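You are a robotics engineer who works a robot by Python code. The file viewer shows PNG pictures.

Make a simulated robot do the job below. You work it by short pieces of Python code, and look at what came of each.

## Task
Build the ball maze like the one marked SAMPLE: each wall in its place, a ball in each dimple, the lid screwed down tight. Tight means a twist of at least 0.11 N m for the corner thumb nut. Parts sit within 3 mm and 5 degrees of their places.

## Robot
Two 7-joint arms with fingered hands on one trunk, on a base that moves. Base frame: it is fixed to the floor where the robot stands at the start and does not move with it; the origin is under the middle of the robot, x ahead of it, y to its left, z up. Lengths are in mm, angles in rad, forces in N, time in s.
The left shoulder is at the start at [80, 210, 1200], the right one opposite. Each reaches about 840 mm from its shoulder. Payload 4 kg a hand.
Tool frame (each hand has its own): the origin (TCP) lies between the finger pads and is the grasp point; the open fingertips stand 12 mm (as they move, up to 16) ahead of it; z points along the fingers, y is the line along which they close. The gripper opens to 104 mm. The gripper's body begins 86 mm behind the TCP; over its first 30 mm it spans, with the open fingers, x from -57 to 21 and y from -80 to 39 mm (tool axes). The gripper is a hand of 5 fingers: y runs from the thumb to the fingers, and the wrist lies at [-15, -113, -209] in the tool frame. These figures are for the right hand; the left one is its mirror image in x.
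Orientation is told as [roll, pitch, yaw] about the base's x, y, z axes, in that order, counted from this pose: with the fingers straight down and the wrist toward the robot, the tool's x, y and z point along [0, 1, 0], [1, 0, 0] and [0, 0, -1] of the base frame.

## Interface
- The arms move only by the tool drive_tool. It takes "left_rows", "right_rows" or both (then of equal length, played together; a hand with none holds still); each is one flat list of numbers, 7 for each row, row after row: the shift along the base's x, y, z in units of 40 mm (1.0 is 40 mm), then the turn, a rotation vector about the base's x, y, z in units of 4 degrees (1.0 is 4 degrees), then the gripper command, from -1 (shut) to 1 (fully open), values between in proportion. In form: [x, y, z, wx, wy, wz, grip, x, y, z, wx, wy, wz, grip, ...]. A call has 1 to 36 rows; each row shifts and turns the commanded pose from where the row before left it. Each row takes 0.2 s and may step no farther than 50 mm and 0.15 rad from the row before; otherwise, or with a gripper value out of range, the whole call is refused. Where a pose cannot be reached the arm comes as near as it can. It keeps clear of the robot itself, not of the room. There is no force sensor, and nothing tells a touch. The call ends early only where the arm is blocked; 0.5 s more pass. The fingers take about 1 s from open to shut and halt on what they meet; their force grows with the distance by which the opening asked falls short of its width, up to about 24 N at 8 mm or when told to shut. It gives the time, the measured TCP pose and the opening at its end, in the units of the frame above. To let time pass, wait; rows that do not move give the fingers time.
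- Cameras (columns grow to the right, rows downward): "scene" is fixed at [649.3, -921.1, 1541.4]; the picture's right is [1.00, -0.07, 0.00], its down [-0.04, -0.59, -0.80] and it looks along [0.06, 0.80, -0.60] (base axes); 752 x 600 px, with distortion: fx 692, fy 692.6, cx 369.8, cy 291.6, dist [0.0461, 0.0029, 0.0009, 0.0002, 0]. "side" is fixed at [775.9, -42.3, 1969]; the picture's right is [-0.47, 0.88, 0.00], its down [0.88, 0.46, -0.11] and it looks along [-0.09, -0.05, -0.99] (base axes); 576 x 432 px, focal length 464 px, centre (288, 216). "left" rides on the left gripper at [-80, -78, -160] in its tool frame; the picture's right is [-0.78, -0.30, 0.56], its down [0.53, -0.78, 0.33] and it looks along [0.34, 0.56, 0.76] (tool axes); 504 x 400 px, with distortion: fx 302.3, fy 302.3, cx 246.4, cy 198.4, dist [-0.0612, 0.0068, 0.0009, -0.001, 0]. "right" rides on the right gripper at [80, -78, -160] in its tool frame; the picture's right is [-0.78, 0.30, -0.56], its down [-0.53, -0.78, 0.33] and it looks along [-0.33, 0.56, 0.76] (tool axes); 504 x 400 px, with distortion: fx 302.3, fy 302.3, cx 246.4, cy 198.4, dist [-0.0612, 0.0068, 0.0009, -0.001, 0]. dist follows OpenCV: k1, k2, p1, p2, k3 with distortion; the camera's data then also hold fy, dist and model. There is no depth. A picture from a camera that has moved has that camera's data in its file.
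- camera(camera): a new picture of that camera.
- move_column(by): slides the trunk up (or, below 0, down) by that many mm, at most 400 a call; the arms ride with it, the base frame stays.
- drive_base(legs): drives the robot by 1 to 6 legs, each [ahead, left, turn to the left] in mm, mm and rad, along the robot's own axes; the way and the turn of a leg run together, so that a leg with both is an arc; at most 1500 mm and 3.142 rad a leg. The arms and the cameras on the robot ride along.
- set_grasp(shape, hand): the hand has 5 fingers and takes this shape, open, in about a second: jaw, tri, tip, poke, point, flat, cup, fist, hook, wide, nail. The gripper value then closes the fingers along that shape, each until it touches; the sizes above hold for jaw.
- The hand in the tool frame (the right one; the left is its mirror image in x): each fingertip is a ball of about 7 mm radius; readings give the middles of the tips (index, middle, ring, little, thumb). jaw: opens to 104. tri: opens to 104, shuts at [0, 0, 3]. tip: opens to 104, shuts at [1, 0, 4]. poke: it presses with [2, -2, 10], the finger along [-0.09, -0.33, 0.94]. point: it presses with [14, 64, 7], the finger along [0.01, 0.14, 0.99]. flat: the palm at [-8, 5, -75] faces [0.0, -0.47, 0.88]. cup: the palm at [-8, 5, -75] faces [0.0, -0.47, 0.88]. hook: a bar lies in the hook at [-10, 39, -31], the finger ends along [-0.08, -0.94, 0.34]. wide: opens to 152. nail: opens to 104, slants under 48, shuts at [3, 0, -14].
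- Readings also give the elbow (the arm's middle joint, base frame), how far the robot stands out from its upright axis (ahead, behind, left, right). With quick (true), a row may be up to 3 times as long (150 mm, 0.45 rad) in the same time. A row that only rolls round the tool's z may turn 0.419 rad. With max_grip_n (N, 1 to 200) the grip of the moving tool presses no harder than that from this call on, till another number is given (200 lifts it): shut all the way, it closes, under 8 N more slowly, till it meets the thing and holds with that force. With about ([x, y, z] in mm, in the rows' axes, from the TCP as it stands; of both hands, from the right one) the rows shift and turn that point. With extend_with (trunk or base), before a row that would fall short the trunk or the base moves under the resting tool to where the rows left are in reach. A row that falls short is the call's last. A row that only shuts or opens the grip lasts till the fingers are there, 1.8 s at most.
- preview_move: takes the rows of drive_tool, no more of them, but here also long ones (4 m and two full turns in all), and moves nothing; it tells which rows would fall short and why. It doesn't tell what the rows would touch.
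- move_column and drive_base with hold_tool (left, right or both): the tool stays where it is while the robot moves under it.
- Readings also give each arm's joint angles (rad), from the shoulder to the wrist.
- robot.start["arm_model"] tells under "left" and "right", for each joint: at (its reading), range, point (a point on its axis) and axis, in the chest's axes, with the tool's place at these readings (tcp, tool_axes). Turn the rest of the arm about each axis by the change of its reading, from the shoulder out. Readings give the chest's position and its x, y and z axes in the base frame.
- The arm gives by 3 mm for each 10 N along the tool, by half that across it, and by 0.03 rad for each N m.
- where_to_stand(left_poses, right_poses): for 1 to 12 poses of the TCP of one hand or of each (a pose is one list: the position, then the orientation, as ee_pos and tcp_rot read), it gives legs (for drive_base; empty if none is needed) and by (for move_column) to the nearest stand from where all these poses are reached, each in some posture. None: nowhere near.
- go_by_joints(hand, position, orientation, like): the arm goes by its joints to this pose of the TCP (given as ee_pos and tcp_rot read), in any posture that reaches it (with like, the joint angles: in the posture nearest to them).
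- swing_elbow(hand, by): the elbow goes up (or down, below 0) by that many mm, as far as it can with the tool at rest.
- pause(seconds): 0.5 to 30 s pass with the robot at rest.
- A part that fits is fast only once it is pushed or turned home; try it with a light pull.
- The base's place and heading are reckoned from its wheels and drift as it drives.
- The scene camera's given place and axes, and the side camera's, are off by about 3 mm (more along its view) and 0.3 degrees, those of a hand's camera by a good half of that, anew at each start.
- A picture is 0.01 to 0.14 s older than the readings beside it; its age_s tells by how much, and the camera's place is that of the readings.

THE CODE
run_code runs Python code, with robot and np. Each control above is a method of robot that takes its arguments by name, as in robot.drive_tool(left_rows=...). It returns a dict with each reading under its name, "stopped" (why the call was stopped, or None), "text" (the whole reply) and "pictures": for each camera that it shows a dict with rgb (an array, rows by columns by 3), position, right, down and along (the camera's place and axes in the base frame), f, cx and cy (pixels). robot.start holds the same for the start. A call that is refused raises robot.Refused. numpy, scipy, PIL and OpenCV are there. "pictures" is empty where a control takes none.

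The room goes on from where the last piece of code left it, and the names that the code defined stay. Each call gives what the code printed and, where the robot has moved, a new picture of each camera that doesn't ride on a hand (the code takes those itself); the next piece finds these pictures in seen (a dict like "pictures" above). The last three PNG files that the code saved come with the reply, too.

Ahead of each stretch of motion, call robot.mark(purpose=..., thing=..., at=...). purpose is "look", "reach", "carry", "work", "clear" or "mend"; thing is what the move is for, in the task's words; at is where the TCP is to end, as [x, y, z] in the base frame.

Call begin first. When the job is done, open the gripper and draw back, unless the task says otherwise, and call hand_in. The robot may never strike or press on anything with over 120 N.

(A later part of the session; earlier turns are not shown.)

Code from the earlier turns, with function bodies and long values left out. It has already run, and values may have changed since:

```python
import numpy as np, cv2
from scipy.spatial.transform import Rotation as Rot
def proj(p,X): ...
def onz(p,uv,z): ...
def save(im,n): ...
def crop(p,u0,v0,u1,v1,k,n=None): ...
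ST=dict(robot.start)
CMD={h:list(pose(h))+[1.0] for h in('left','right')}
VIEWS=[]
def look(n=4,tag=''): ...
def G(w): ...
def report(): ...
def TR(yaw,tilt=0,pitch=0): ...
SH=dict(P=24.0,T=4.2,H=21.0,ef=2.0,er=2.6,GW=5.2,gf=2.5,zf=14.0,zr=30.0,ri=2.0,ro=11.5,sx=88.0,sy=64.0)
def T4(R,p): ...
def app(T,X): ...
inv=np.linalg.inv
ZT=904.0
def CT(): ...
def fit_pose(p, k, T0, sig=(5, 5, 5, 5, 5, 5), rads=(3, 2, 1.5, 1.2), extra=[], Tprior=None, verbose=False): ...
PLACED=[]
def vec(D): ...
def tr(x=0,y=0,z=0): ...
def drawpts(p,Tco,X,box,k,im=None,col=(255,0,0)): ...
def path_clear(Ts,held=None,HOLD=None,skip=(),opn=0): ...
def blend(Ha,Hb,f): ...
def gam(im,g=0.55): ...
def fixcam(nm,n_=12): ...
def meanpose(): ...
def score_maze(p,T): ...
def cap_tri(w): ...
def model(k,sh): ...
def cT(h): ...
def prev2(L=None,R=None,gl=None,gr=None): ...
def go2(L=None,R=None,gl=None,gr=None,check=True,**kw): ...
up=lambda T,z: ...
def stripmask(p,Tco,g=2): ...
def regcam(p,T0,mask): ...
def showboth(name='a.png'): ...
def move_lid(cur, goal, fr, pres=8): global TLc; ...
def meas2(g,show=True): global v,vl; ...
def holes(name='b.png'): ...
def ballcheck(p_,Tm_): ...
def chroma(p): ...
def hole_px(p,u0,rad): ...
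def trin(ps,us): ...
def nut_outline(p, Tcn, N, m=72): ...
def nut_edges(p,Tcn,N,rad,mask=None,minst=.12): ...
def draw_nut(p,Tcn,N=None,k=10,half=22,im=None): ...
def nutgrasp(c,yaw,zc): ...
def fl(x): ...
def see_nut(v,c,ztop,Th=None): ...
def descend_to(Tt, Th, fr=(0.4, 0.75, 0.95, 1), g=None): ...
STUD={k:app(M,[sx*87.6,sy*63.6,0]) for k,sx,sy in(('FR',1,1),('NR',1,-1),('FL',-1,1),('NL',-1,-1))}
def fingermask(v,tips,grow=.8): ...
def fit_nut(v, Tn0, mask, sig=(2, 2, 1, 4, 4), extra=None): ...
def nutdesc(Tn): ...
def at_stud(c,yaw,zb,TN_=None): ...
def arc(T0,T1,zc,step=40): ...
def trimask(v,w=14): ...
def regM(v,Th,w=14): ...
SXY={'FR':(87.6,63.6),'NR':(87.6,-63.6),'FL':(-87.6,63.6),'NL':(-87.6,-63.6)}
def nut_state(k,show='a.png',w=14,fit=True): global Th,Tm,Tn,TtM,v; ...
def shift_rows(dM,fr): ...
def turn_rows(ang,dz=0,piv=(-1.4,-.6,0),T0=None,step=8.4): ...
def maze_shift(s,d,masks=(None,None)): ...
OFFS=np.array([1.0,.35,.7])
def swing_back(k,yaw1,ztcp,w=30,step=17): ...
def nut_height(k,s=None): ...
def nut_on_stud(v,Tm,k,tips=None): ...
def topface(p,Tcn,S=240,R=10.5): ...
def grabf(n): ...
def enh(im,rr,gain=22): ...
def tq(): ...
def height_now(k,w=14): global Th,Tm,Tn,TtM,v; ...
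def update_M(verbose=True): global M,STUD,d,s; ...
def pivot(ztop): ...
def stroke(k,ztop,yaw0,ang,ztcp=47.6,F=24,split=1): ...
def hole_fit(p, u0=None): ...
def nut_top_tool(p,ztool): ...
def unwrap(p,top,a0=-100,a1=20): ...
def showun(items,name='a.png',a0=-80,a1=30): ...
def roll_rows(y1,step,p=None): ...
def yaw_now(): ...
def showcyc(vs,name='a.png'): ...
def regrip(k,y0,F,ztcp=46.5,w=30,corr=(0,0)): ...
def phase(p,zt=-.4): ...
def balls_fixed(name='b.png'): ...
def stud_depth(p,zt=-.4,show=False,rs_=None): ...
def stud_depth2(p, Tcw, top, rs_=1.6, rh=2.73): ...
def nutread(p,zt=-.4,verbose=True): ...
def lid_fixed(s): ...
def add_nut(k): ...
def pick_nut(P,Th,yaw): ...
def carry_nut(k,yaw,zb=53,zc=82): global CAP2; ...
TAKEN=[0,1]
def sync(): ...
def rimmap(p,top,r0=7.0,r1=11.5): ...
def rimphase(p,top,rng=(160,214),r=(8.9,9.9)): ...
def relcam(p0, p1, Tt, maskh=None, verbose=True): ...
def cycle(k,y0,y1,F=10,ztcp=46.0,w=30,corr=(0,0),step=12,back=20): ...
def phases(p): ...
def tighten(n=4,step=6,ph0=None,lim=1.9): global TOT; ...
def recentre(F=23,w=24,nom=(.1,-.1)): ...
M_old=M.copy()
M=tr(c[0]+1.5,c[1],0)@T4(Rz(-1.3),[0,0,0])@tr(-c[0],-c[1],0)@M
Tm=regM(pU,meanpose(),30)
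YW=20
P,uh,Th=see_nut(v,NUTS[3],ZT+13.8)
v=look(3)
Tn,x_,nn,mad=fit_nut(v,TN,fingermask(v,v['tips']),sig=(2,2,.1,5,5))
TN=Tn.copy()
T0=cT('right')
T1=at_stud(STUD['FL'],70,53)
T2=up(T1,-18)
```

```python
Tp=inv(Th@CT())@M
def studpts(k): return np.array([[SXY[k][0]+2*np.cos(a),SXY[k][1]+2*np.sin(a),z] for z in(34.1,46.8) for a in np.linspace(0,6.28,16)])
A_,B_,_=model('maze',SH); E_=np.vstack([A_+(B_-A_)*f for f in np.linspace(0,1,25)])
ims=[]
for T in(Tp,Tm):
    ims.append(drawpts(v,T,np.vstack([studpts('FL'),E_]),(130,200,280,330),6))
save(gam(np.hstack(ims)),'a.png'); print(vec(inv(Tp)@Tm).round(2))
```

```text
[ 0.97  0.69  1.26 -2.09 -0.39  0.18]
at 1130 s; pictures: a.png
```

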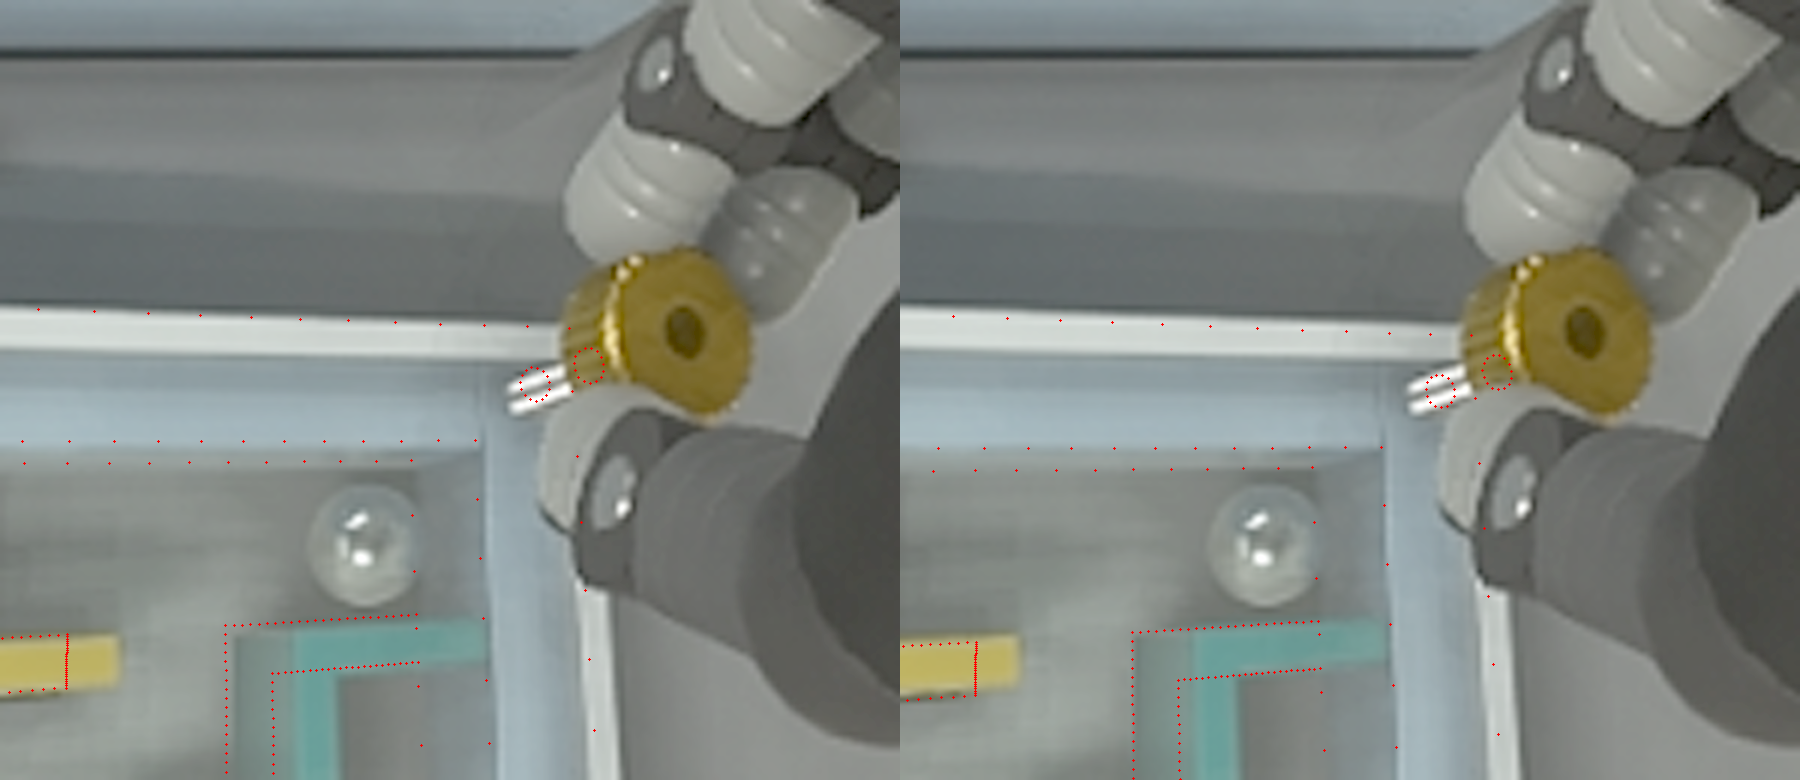

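```python
def regcam(p,T0,mask,sig=(3,3,.25,.02,.02,.3)):
    p['placed']=list(PLACED); p['mask']=mask; res=[]
    for Ts in [T0]+[T0@tr(*d_) for d_ in((1.5,0,0),(-1.5,0,0),(0,1.5,0),(0,-1.5,0))]:
        T=fit_pose(p,'maze',Ts,sig=sig,Tprior=T0); res.append((score_maze(p,T),T))
    res.sort(key=lambda z:-z[0]); print(' reg',[float(round(z[0],2)) for z in res],vec(inv(T0)@res[0][1]).round(2)); return res[0][1]
Tm=regM(v,Th,14); TtM=inv(Tm)@inv(CT())
for T_ in(TN,Tn): print((app(TtM,T_[:3,3])-[*SXY['FL'],0]).round(2),(app(TtM@T_,[0,0,13.8])-[*SXY['FL'],0]).round(2))
# the stud's foot (lowest bright point) in this view and in the earlier one at NL, against the fitted maze
def foot(p,T,k,box):
    return drawpts(p,T,np.vstack([studpts(k),[[*SXY[k],z] for z in np.arange(28,70,2.)]]),box,12)
vNL=[p for p in VIEWS if abs(p['tcp'][0]-716.5)<1.5 and abs(p['tcp'][2]-966.7)<1.5][-1]
TmNL=None
Mk=M.copy(); M=M_old; TmNL=regM(vNL,T4(vNL['R'],vNL['tcp']),14); M=Mk
save(gam(np.hstack([foot(v,Tm,'FL',(200,230,270,290)),foot(vNL,TmNL,'NL',(200,230,270,290))])),'a.png')
```

```text
reg [4.09, 4.09, 3.8, 3.4, 3.3] [ 0.79  0.55  0.48  0.   -0.   -0.07]
[-0.79 -1.38 52.98] [-0.58 -0.57 66.76]
[-0.92 -2.42 53.07] [-0.78 -0.82 66.78]
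 reg [6.21, 6.21, 6.21, 6.21, 6.21] [-0.    0.69  0.07  0.   -0.    0.01]
at 1130 s; pictures: a.png
```

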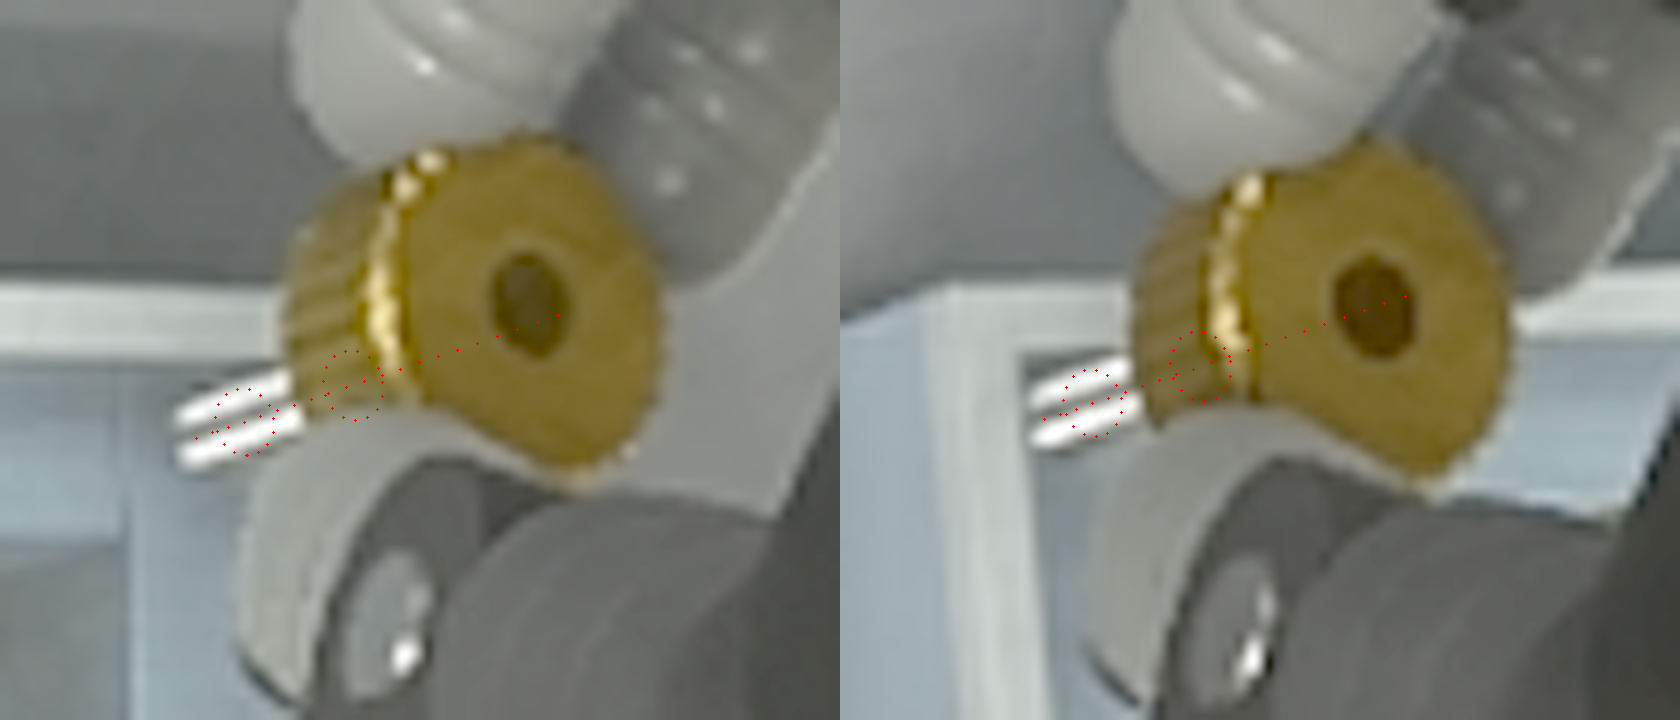

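```python
go2(None,shift_rows([.65,1.7,-5.3],[.5,.9,1])); report()
b=nut_state('FL',show=None); print((app(TtM@Tn,[0,0,13.8])-[*SXY['FL'],0]).round(2))
save(gam(foot(v,Tm,'FL',(200,225,280,295))),'a.png')
```

```text
t 1133.0 tcp [ 847.9 -218.1  960.6] [ 0.06 -0.11 70.13] | cam [ 848.5 -217.7  961.6] [-0.08 -0.24 70.31] | cmd [ 848.5 -217.3  959.2] [ 0.  0. 70.] 
  w 14.0 tips [8.8, 11.4, 3.2] [-0.3, -14.2, 2.6] elbow [595.4, -160.2, 1067.9] q [0.319, 0.695, 0.672, 1.302, 0.251, -1.957, -1.609] chest z 1309.9
 reg [3.89, 3.89, 3.89, 3.89, 3.22] [ 0.89  0.44  0.06  0.   -0.   -0.12]
('top', array([-1.68, -1.29, -0.41]), 'bottom', array([-0.12, -1.6 , 13.3 ]), 'tilt', array([ 6.5, -1.3])) 35 0.28
held-model bottom rel stud [ 0.04 -0.11 47.06] fitted [-0.13 -0.59 47.12] w 14.0 [[8.8, 11.4, 3.2], [-9.1, 13.3, 3.8], [-0.3, -14.2, 2.6]]
[ 0.34  0.92 60.83]
at 1134 s; pictures: scene, side, a.png
```

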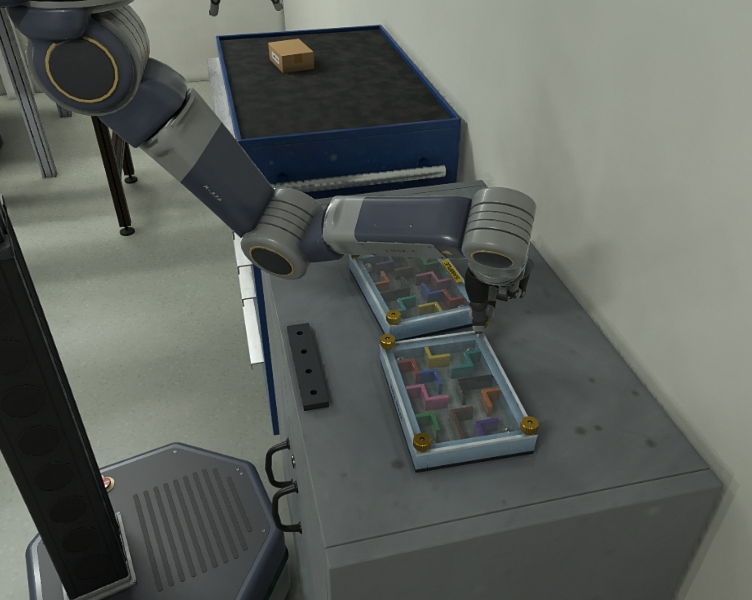

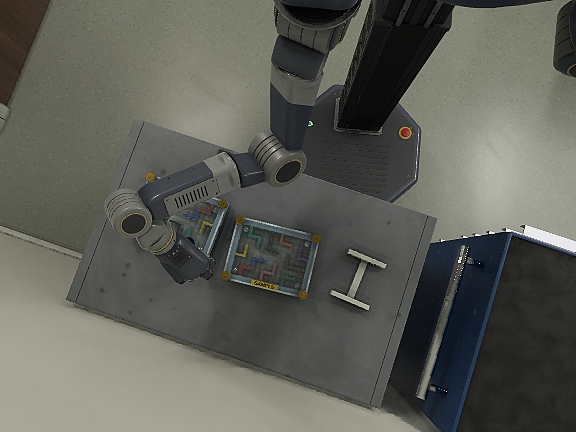

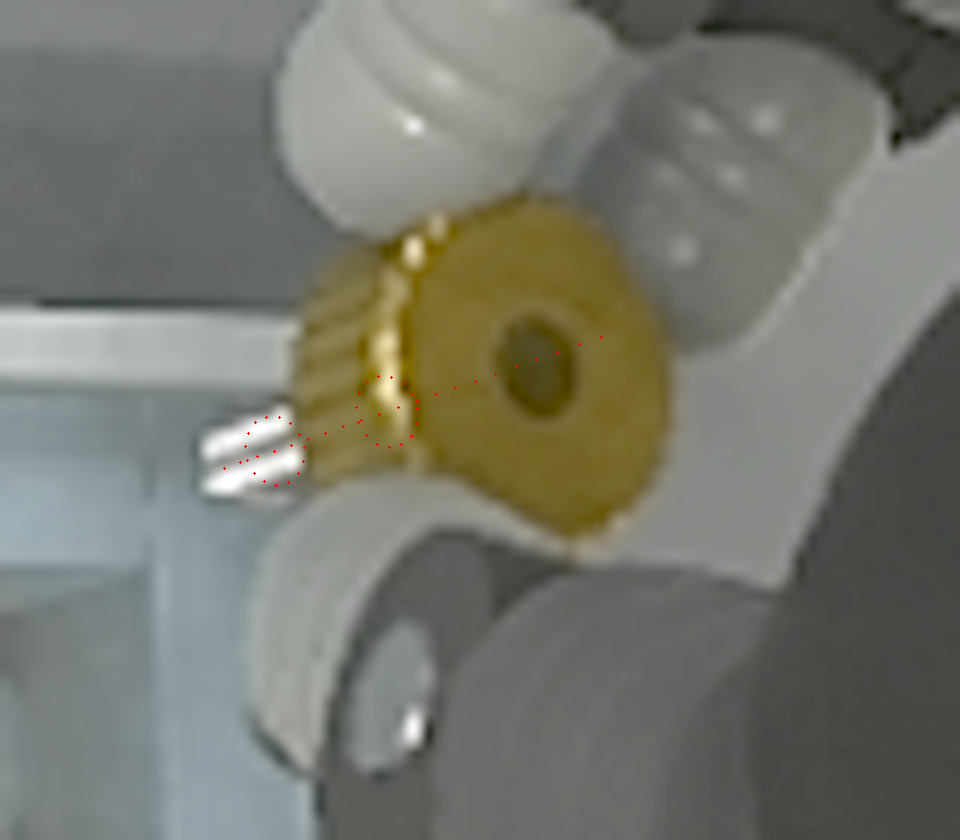

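```python
TN=Tn.copy()
go2(None,shift_rows([0,.1,-4.5],[.2,.55,.9,1])); report()
b=nut_state('FL',show=None); print((app(TtM@Tn,[0,0,13.8])-[*SXY['FL'],0]).round(2))
save(gam(foot(v,Tm,'FL',(200,225,280,295))),'a.png')
```

```text
t 1136.9 tcp [ 849.  -218.2  955.6] [ 0.06 -0.11 70.13] | cam [ 848.8 -218.5  956.4] [ 0.02 -0.21 70.29] | cmd [ 848.6 -217.3  954.7] [ 0.  0. 70.] 
  w 12.8 tips [7.4, 11.0, 4.0] [1.1, -15.6, 3.1] elbow [595.1, -162.7, 1067.5] q [0.323, 0.691, 0.672, 1.288, 0.253, -1.944, -1.616] chest z 1309.9
 reg [3.84, 3.84, 3.84, 3.75, 3.02] [ 0.87  0.27 -0.27  0.   -0.01 -0.04]
('top', array([-0.97, -1.76, -0.51]), 'bottom', array([ 0.64, -2.58, 13.17]), 'tilt', array([ 6.7, -3.4])) 33 0.32
held-model bottom rel stud [ 0.53  0.36 42.37] fitted [ 1.06 -0.77 42.49] w 12.8 [[7.4, 11.0, 4.0], [-8.9, 11.7, 3.0], [1.1, -15.6, 3.1]]
[ 1.1   1.04 56.18]
at 1138 s; pictures: scene, side, a.png
```

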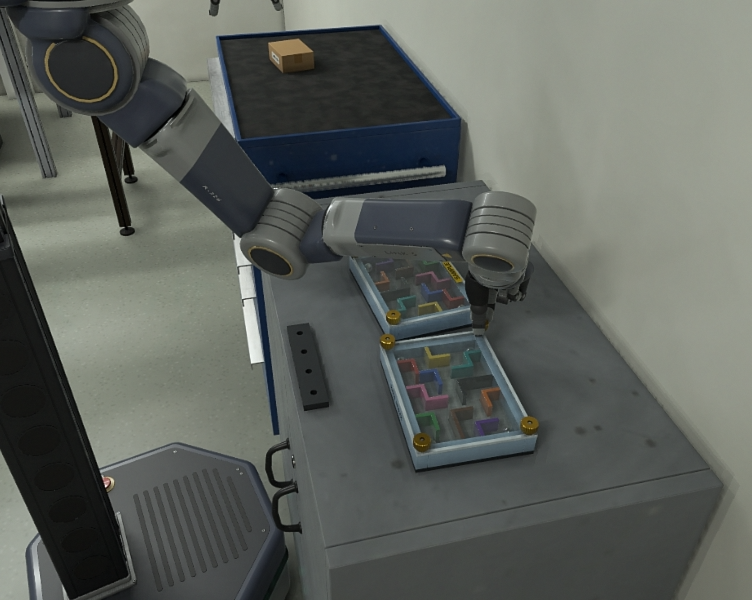

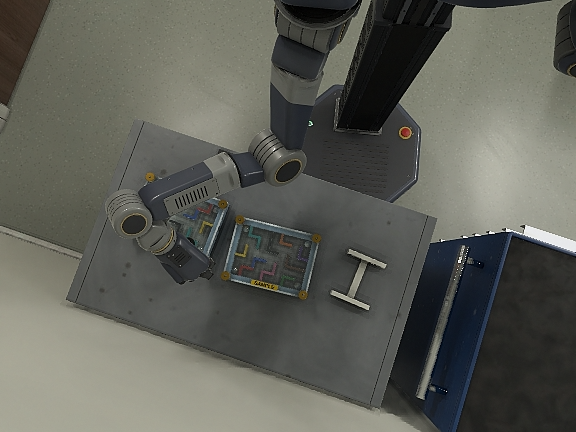

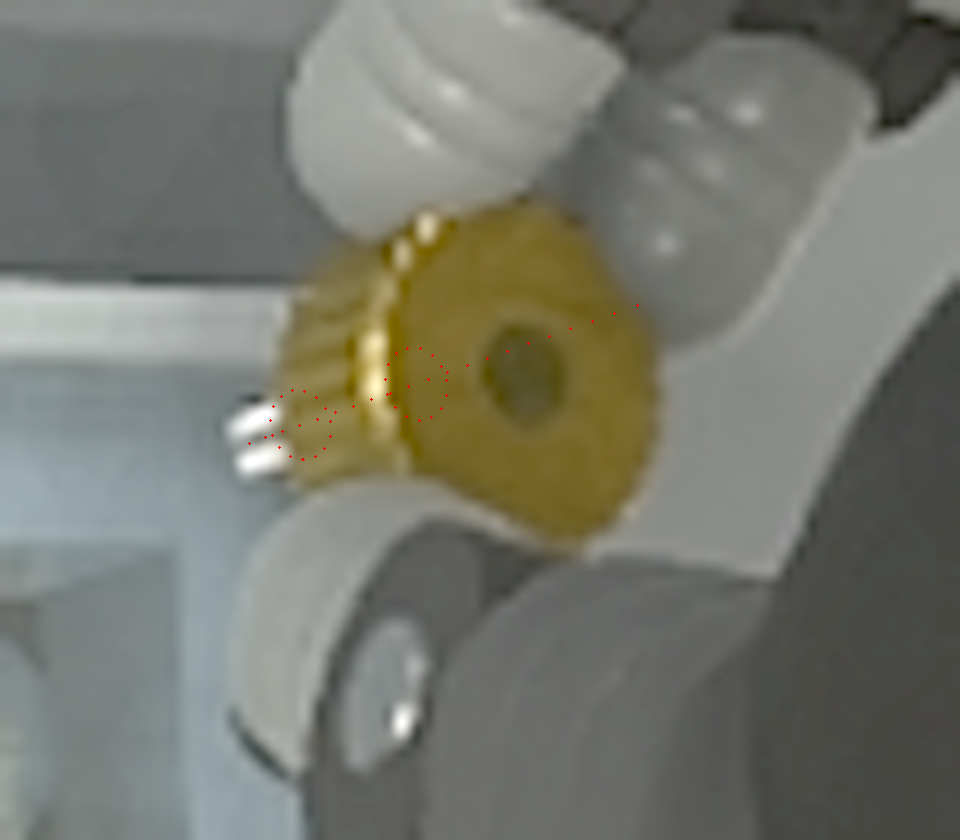

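```python
TN=Tn.copy(); T0=cT('right'); c=app(T0@TN,[0,0,7]); ax=M[:3,0]
def lev(f,g):
    Rr=Rot.from_rotvec(np.radians(5.0*f)*ax).as_matrix(); sh=M[:3,:3]@np.array([-.9*f,-.1*f,-7.0*g])
    return tr(*(c+sh))@T4(Rr,[0,0,0])@tr(*-c)@T0
Ts=[lev(f,g) for f,g in((.4,.05),(.8,.25),(1,.55),(1,.85),(1,1))]
go2(None,Ts); report()
b=nut_state('FL',show=None); print((app(TtM@Tn,[0,0,13.8])-[*SXY['FL'],0]).round(2))
save(gam(foot(v,Tm,'FL',(200,225,280,295))),'a.png')
```

```text
t 1141.2 tcp [ 846.8 -216.7  949.9] [-4.47 -2.12 70.36] | cam [ 847.5 -216.2  949. ] [-4.44 -2.24 70.32] | cmd [ 847.9 -216.5  947.7] [-4.45 -2.28 70.09] 
  w 13.8 tips [8.1, 9.8, 2.7] [-1.2, -16.3, 2.9] elbow [580.3, -160.6, 1057.1] q [0.297, 0.627, 0.702, 1.354, 0.316, -1.892, -1.662] chest z 1310.4
 reg [3.66, 3.66, 3.66, 3.66, 3.66] [ 0.09  0.1  -0.01  0.   -0.    0.03]
('top', array([-1.82, -1.78, -0.44]), 'bottom', array([ 0.16, -2.69, 13.19]), 'tilt', array([ 8.2, -3.8])) 37 0.35
held-model bottom rel stud [-0.14 -0.85 35.64] fitted [ 0.17 -0.47 35.65] w 13.8 [[8.1, 9.8, 2.7], [-8.9, 11.7, 3.0], [-1.2, -16.3, 2.9]]
[ 0.24  0.52 49.41]
at 1142 s; pictures: scene, side, a.png
```

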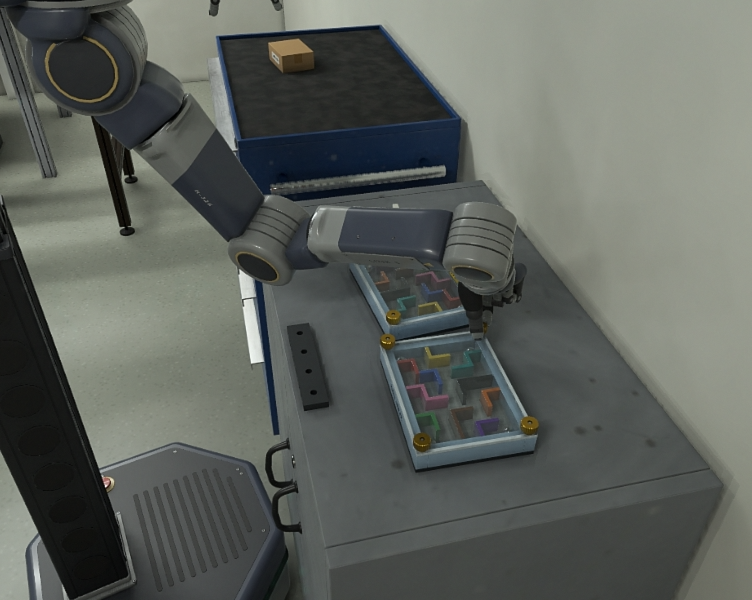

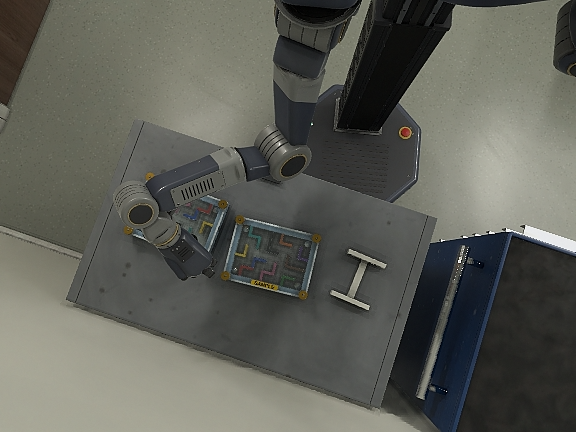

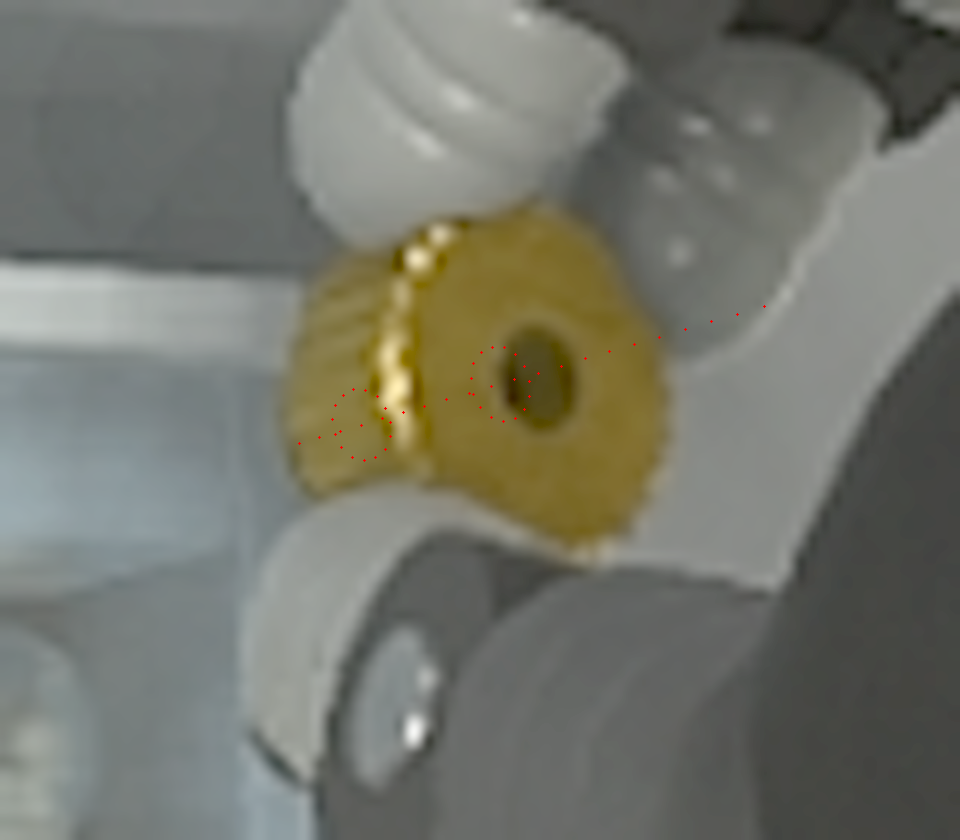

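```python
robot.mark(purpose='work',thing='corner thumb nut',at=[float(x) for x in CMD['right'][0]])
mid=app(Tn,[0,0,7]); print(mid)
Ts=turn_rows(-170,0,piv=tuple(mid)); Ts=[up(T,-1.3*min(1,(i+1)/3)) for i,T in enumerate(Ts)]
CAP2=cap_tri(14); print(path_clear(Ts,skip=('maze','nut0','nut1','nut2','nut3')))
go2(None,Ts); report(); TOT=170
v=look(3); nutread(v); Tn,x_,nn,mad=fit_nut(v,Tn,fingermask(v,v['tips']),sig=(2,2,.1,5,5)); print(nutdesc(Tn))
Th=meanpose(); print(app(Th@Tn,[0,0,0]).round(2),app(Th@Tn,[0,0,13.8]).round(2),STUD['FL'])
save(gam(crop(v,195,205,295,305,9)),'a.png')
```

```text
[-0.84359095 -2.22638089  6.27885081]
[(0.6, 11, 'thumbtip', 'stud'), (4.6, 3, 'thumbtip', 'rim'), (8.9, 17, 'm3', 'teal'), (16.7, 1, 'idx2', 'snut')]
t 1147.0 tcp [ 850.  -219.8  948.8] [ -3.95  -2.58 -99.29] | cam [ 849.8 -220.4  949.1] [ -4.05  -2.65 -99.45] | cmd [ 849.4 -221.   946.4] [ -4.45  -2.28 -99.91] 
  w 12.8 tips [8.0, 9.9, 4.2] [0.5, -15.2, 3.1] elbow [576.5, -38.4, 1104.6] q [-0.279, 0.846, 0.939, 1.136, -1.353, -1.716, 1.445] chest z 1309.0
  yaw -99.3  depth -0.50  knurl in hand 9.0  in room 1.6  amp 0.045 [-1.38 -1.6 ]
('top', array([-0.93, -1.55, -0.55]), 'bottom', array([-0.02, -2.41, 13.19]), 'tilt', array([ 3.8, -3.6]))
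[ 849.6  -218.46  935.53] [ 849.63 -218.72  949.33] [ 847.64476444 -218.51626224  900.63574451]
at 1148 s; pictures: scene, side, a.png
```

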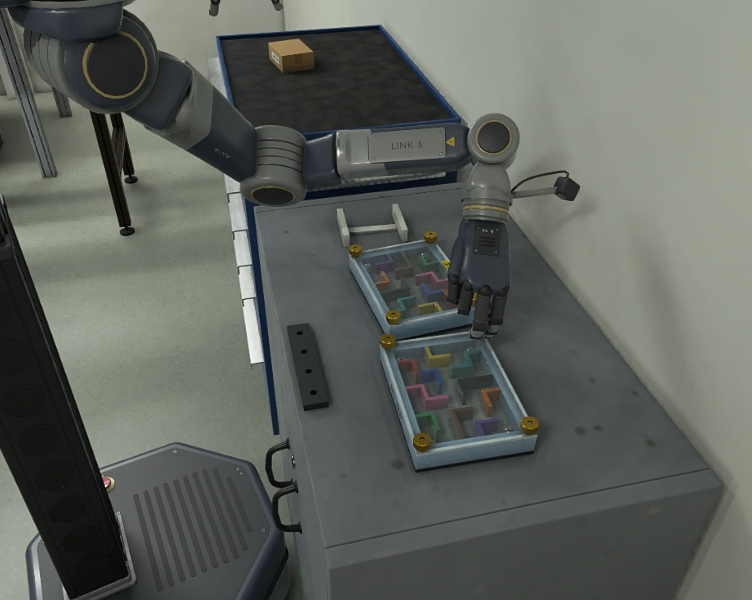

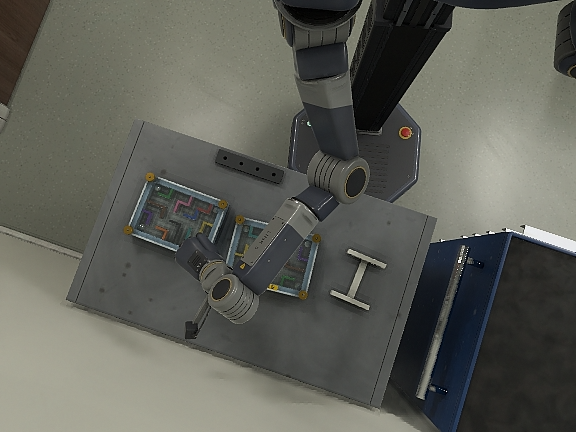

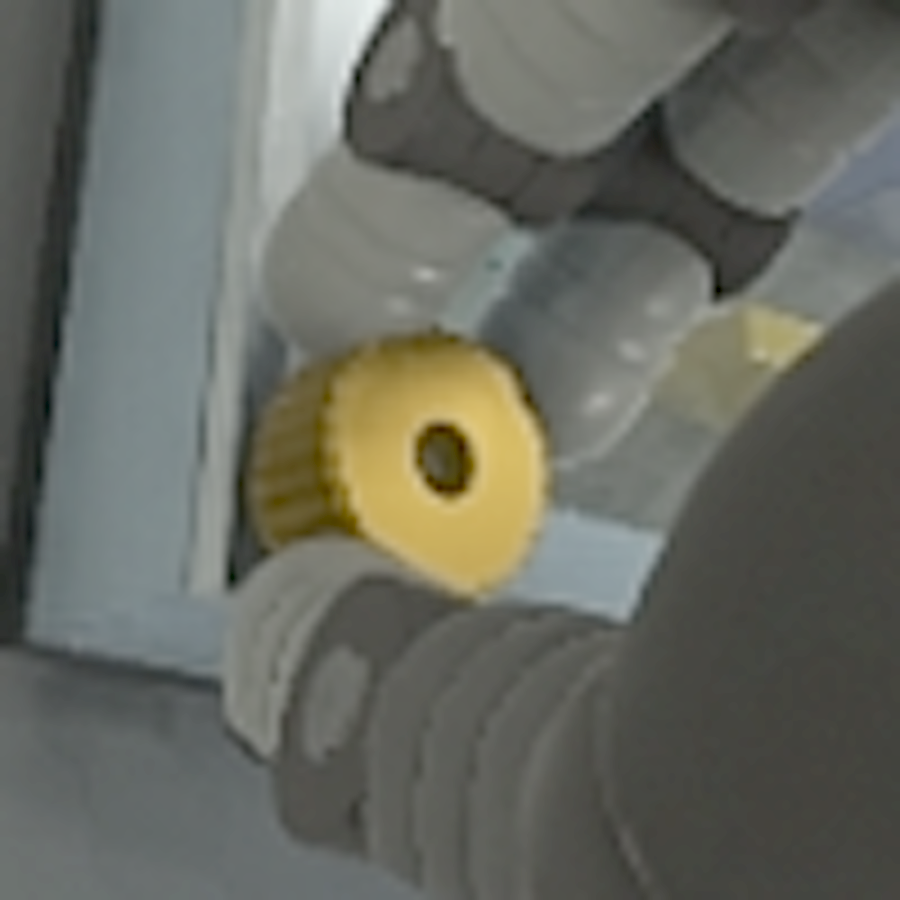

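```python
v1=v
STUD['FL'][:2]=[849.4,-218.5]
go2(None,[cT('right')],None,[G(30)],check=False); v2=look(4)
p=np.r_[STUD['FL'][:2],ZT+46.8]-OFFS; T0=cT('right')
Ts=[blend(T0,T4(TR(-96),p),.5),T4(TR(-90),p)]+[T4(TR(y),p) for y in np.linspace(-90,70,10)[1:]]
go2(None,Ts); report(); va=look(5); nutread(va)
s=fixcam('scene',6); c=proj(s,app(M,[*SXY['FL'],42])); u0,v0=int(c[0]-25),int(c[1]-25)
save(gam(np.hstack([crop(q,215,225,270,280,8) for q in(v1,v2,va)]+[crop(s,u0,v0,u0+55,v0+55,8)])),'a.png')
```

```text
t 1155.2 tcp [ 849.  -220.4  947.6] [ 0.29 -0.11 70.42] | cam [ 848.6 -219.1  948.1] [ 0.09 -0.25 70.48] | cmd [ 848.4 -218.8  946.7] [ 0.  0. 70.] 
  w 31.8 tips [7.6, 21.8, 4.0] [-0.1, -22.7, 2.9] elbow [590.3, -157.2, 1070.0] q [0.309, 0.689, 0.707, 1.272, 0.23, -1.93, -1.648] chest z 1310.8
  yaw 70.4  depth 4.15  knurl in hand 4.9  in room 1.1  amp 0.008 [-1.53  0.88]
at 1158 s; pictures: scene, side, a.png
```

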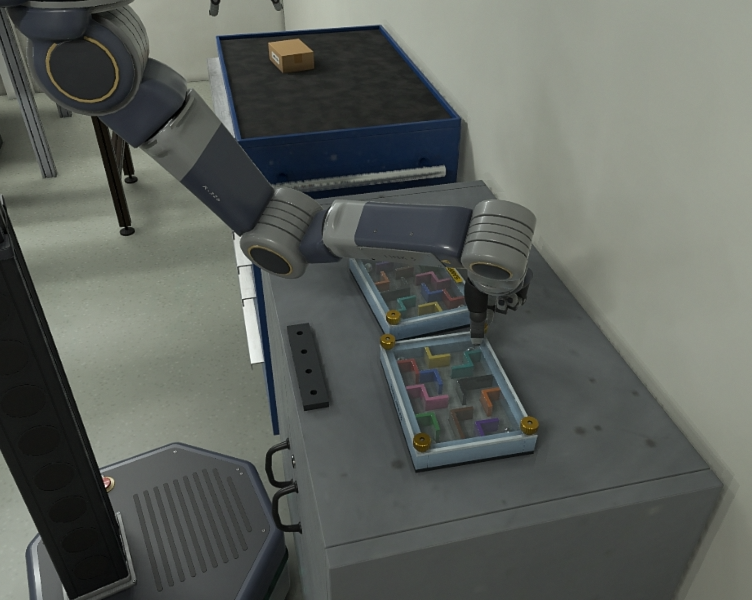

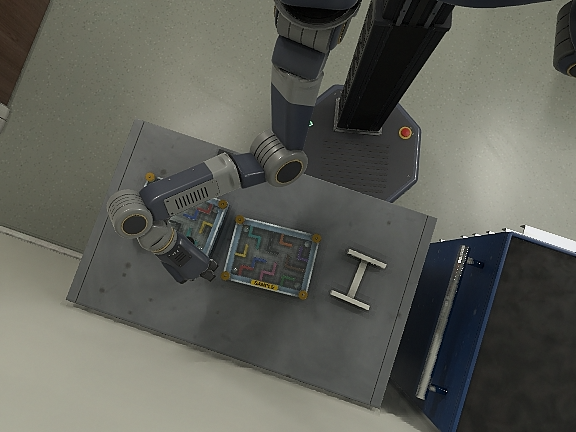

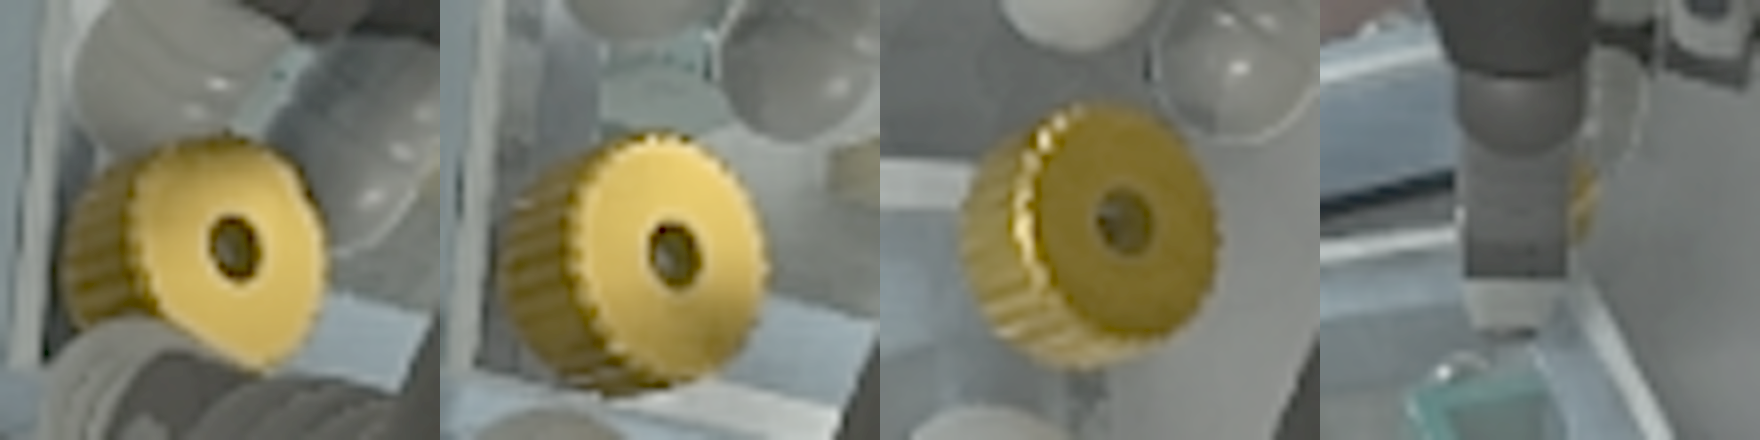

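```python
go2(None,[cT('right')],None,[-1],check=False,max_grip_n=10); tq()
Ts=roll_rows(-100,12); Ts=[up(T,-.8*min(1,(i+1)/3)) for i,T in enumerate(Ts)]
go2(None,Ts); tq(); vc=look(4); nutread(vc); TOT+=170; ims=[vc]
va,vc=cycle('FL',70,-100,10,ztcp=46.3,w=30,back=20); TOT+=170; ims+=[va,vc]
print(TOT)
save(gam(np.hstack([crop(p,205,215,275,285,8) for p in ims])),'a.png')
```

```text
t 1160.9 yaw cmd 70.0 lag 0.22 tcp-cmd [-0.5 -1.4  1.1] w 14.7 [[9.1, 13.6, 4.6], [-9.2, 14.0, 4.8], [1.3, -14.4, 2.7]]
t 1164.8 yaw cmd -100.0 lag 0.04 tcp-cmd [ 0.7 -0.4  1.9] w 13.2 [[8.4, 11.3, 3.8], [-8.6, 11.9, 4.3], [0.6, -15.5, 2.7]]
  yaw -100.0  depth 2.61  knurl in hand 3.1  in room 9.7  amp 0.019 [-0.78  0.34]
  yaw 70.5  depth 2.40  knurl in hand 0.6  in room 10.1  amp 0.013 [-0.67  1.05]
t 1172.2 yaw cmd 70.0 lag 0.31 tcp-cmd [ 0.5 -1.1  0.6] w 11.6 [[8.7, 11.8, 5.2], [-8.4, 13.5, 3.8], [0.3, -15.2, 2.3]]
t 1176.0 yaw cmd -100.0 lag 0.5 tcp-cmd [-0.2 -0.5  0.7] w 10.9 [[9.3, 11.5, 4.5], [-9.0, 12.4, 2.6], [0.3, -15.2, 2.3]]
  yaw -99.5  depth 2.08  knurl in hand 5.2  in room 11.4  amp 0.027 [-0.57 -0.08]
510
at 1177 s; pictures: scene, side, a.png
```

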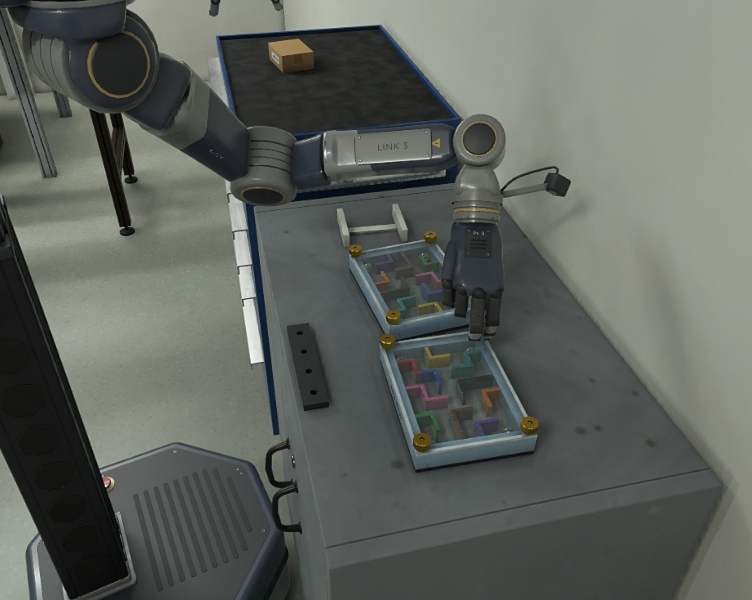

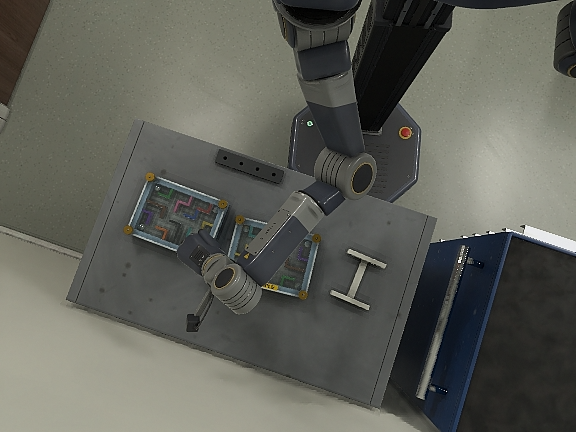

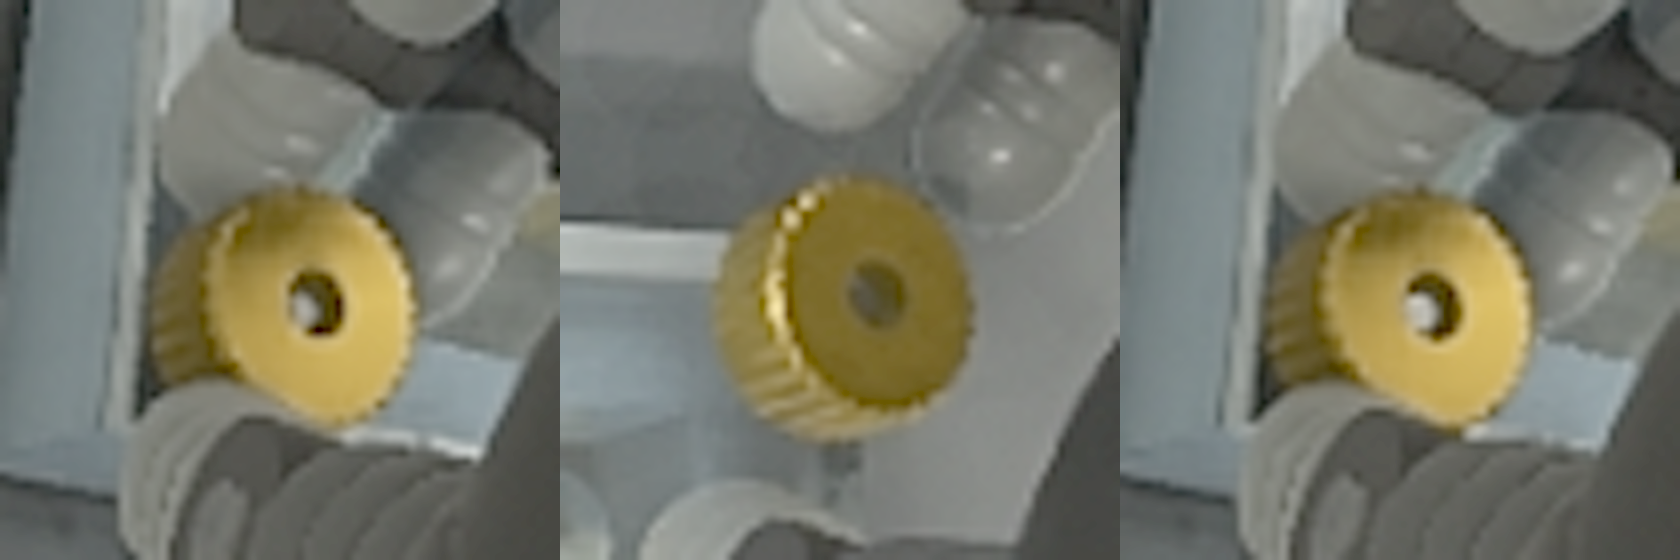

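```python
ims=[]
for i in range(3):
    va,vc=cycle('FL',70,-100,10,ztcp=46.2,w=30,back=20); TOT+=170; ims+=[vc]
print(TOT)
save(gam(np.hstack([crop(p,205,215,275,285,8) for p in ims])),'a.png')
```

```text
yaw 70.7  depth 1.37  knurl in hand 9.7  in room 5.7  amp 0.005 [-0.83  0.22]
t 1185.8 yaw cmd 70.0 lag 0.43 tcp-cmd [ 0.2 -0.5  0.9] w 10.8 [[9.1, 10.6, 3.9], [-8.2, 13.2, 3.7], [0.6, -14.6, 2.4]]
t 1189.6 yaw cmd -100.0 lag 0.36 tcp-cmd [0.5 0.3 2.1] w 12.5 [[9.2, 12.8, 3.9], [-8.2, 13.2, 3.7], [0.6, -14.6, 2.4]]
  yaw -99.7  depth 1.80  knurl in hand 12.5  in room 5.6  amp 0.047 [-1.24  0.48]
  yaw 70.6  depth 1.78  knurl in hand 0.9  in room 10.2  amp 0.004 [0.45 0.18]
t 1197.1 yaw cmd 70.0 lag 0.4 tcp-cmd [-0.2  0.5  1.4] w 10.6 [[8.8, 12.4, 5.5], [-8.7, 11.7, 4.2], [-0.3, -15.0, 3.2]]
t 1201.0 yaw cmd -100.0 lag 0.72 tcp-cmd [-0.4 -0.2  1.4] w 7.9 [[8.7, 10.6, 4.1], [-8.9, 11.6, 3.6], [-0.5, -15.1, 3.6]]
  yaw -99.2  depth 1.41  knurl in hand 7.6  in room 0.2  amp 0.057 [ 0.44 -0.39]
  yaw 70.5  depth 1.34  knurl in hand 11.6  in room 7.8  amp 0.004 [-0.27 -0.21]
t 1209.7 yaw cmd 70.0 lag 0.49 tcp-cmd [ 0.5 -0.5  1.4] w 11.7 [[8.5, 11.2, 4.3], [-8.6, 11.0, 4.1], [0.0, -15.7, 3.0]]
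t 1213.6 yaw cmd -100.0 lag 0.64 tcp-cmd [-0.5 -0.7  1.6] w 13.6 [[7.9, 11.0, 3.7], [-8.6, 11.0, 4.1], [0.2, -15.5, 2.1]]
  yaw -99.4  depth 1.09  knurl in hand 2.6  in room 8.7  amp 0.072 [ 0.19 -1.46]
1020
at 1214 s; pictures: scene, side, a.png
```

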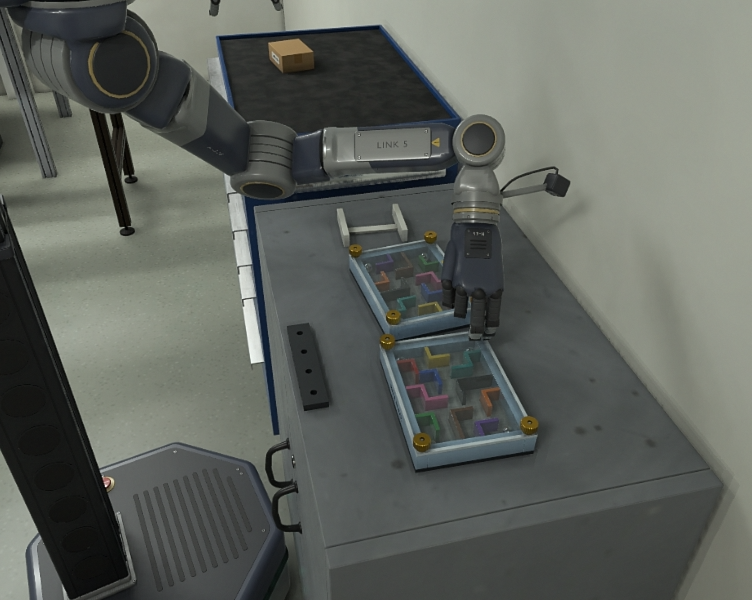

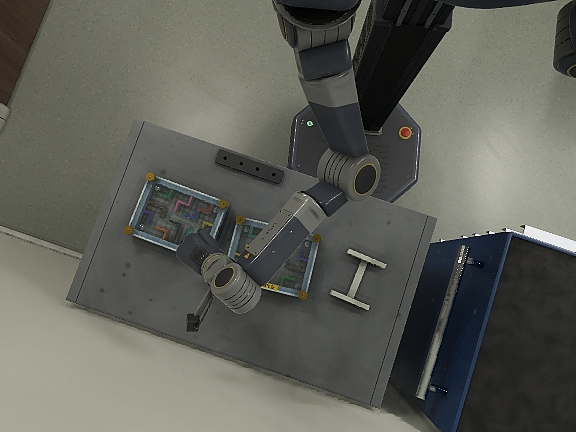

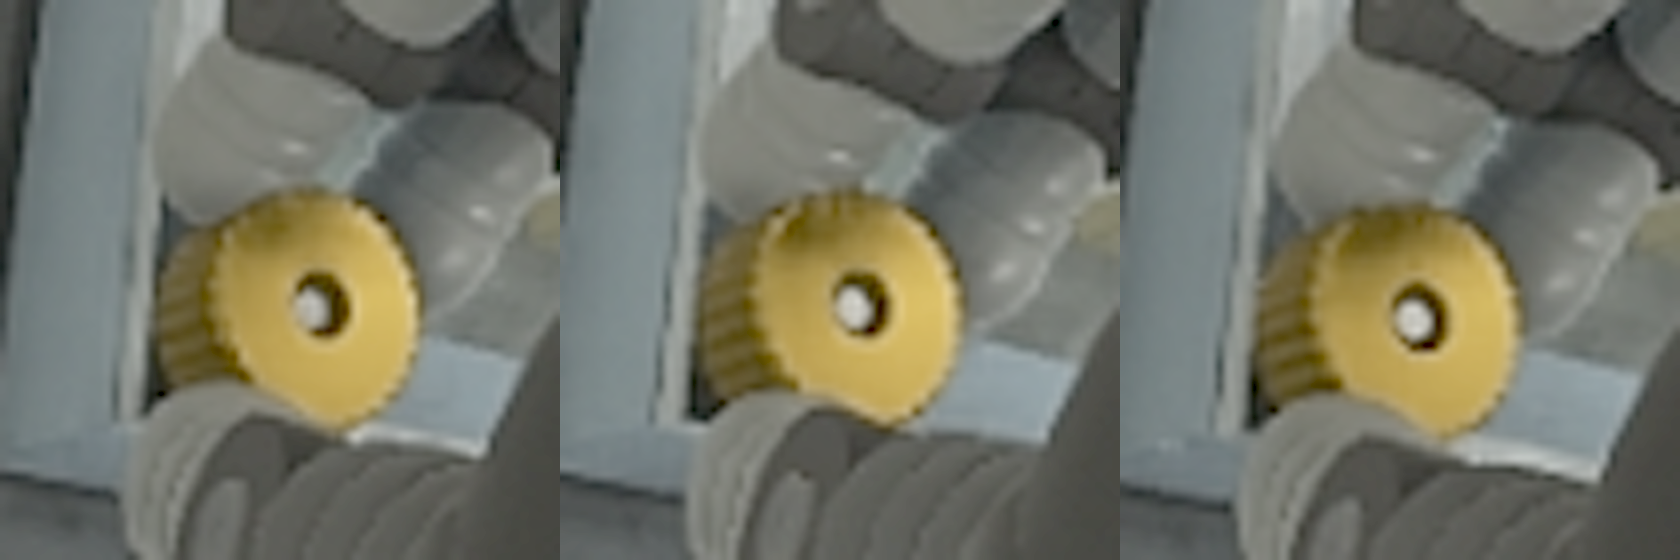

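```python
def nutpx(keys,n_=3):
    q=fixcam('scene',n_); a=q['rgb'].astype(float); yb=np.clip(((a[...,0]+a[...,1])/2-a[...,2])/(a.mean(2)+10)-.25,0,.4); ys,xs=np.mgrid[:600,:752]; out={}
    for k in keys:
        u=proj(q,app(M,[*SXY[k],43]))
        for _ in range(3): w=yb*(np.hypot(xs-u[0],ys-u[1])<14); u=np.array([(w*xs).sum(),(w*ys).sum()])/w.sum()
        out[k]=onz(q,u,ZT+43)[:2]
    return out
def turned(ref,piv):
    cur=nutpx(list(ref)); ks=list(ref); a0=ref[ks[1]]-ref[ks[0]]; a1=cur[ks[1]]-cur[ks[0]]
    ang=np.degrees(np.arctan2(a0[0]*a1[1]-a0[1]*a1[0],a0@a1)); print('     maze turned %.2f deg'%ang,{k:(cur[k]-ref[k]).round(1).tolist() for k in ks}); return ang
def tighten2(ref,n=5,step=7,ph0=None,lim=1.9,stop=-.35):
    global TOT
    ims=[]; out=[]; why='steps'
    for i in range(n):
        go2(None,[T4(TR(yaw_now()-step),CMD['right'][0])]); tq(); p=look(3); r_,a=phases(p); ims.append(p); TOT+=step; ang=turned(ref,None)
        if ph0 is not None: out.append((float(round((r_[1]-ph0[0]+3)%13.33-3,1)),float(round((a[0]-ph0[1]+3)%13.33-3,1))))
        ph0=(r_[1],a[0])
        if ang<stop: why='maze turns'; break
        if abs(r_[2][0])>lim: why='drift'; break
    print(why,'followed',out); save(gam(np.hstack([crop(p,205,215,275,285,6) for p in ims[-4:]])),'a.png'); return ph0,why
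va=regrip('FL',50,23,ztcp=45.7,w=30); vb=look(3); phases(va); r_,a=phases(vb); REFN=nutpx(['NR','FR'],6); print(REFN)
assert abs(r_[2][0])<1.5
go2(None,roll_rows(-40,10)); tq(); vc=look(4); r_,a=phases(vc); ph=(r_[1],a[0]); TOT+=90; turned(REFN,None)
save(gam(np.hstack([crop(p,195,205,295,305,6) for p in(va,vb,vc)])),'a.png')
```

```text
t 1222.2 yaw cmd 50.0 lag 0.5 tcp-cmd [-0.1 -0.4  1.7] w 9.5 [[9.1, 12.1, 4.4], [-9.2, 11.3, 3.4], [-0.1, -12.4, 3.2]]
  yaw 50.7  depth 0.82  knurl in hand 4.2  in room 6.8  amp 0.036 [-0.37 -0.61]
     rim 9.6 2.4
  yaw 50.5  depth 0.86  knurl in hand 4.4  in room 7.2  amp 0.047 [-0.64  0.5 ]
     rim 10.7 3.9
{'NR': array([ 742.98866592, -408.57614587]), 'FR': array([ 869.16006984, -393.39099763])}
t 1228.3 yaw cmd -40.0 lag 0.57 tcp-cmd [ 1.  -0.5  1. ] w 9.6 [[7.6, 12.9, 3.6], [-9.0, 12.5, 4.0], [-1.7, -12.8, 2.3]]
  yaw -39.4  depth 0.87  knurl in hand 9.1  in room 8.6  amp 0.032 [-0.76  0.62]
     rim 9.6 2.2
     maze turned -0.43 deg {'NR': [-0.1, -0.1], 'FR': [-0.1, -1.1]}
at 1230 s; pictures: scene, side, a.png
```

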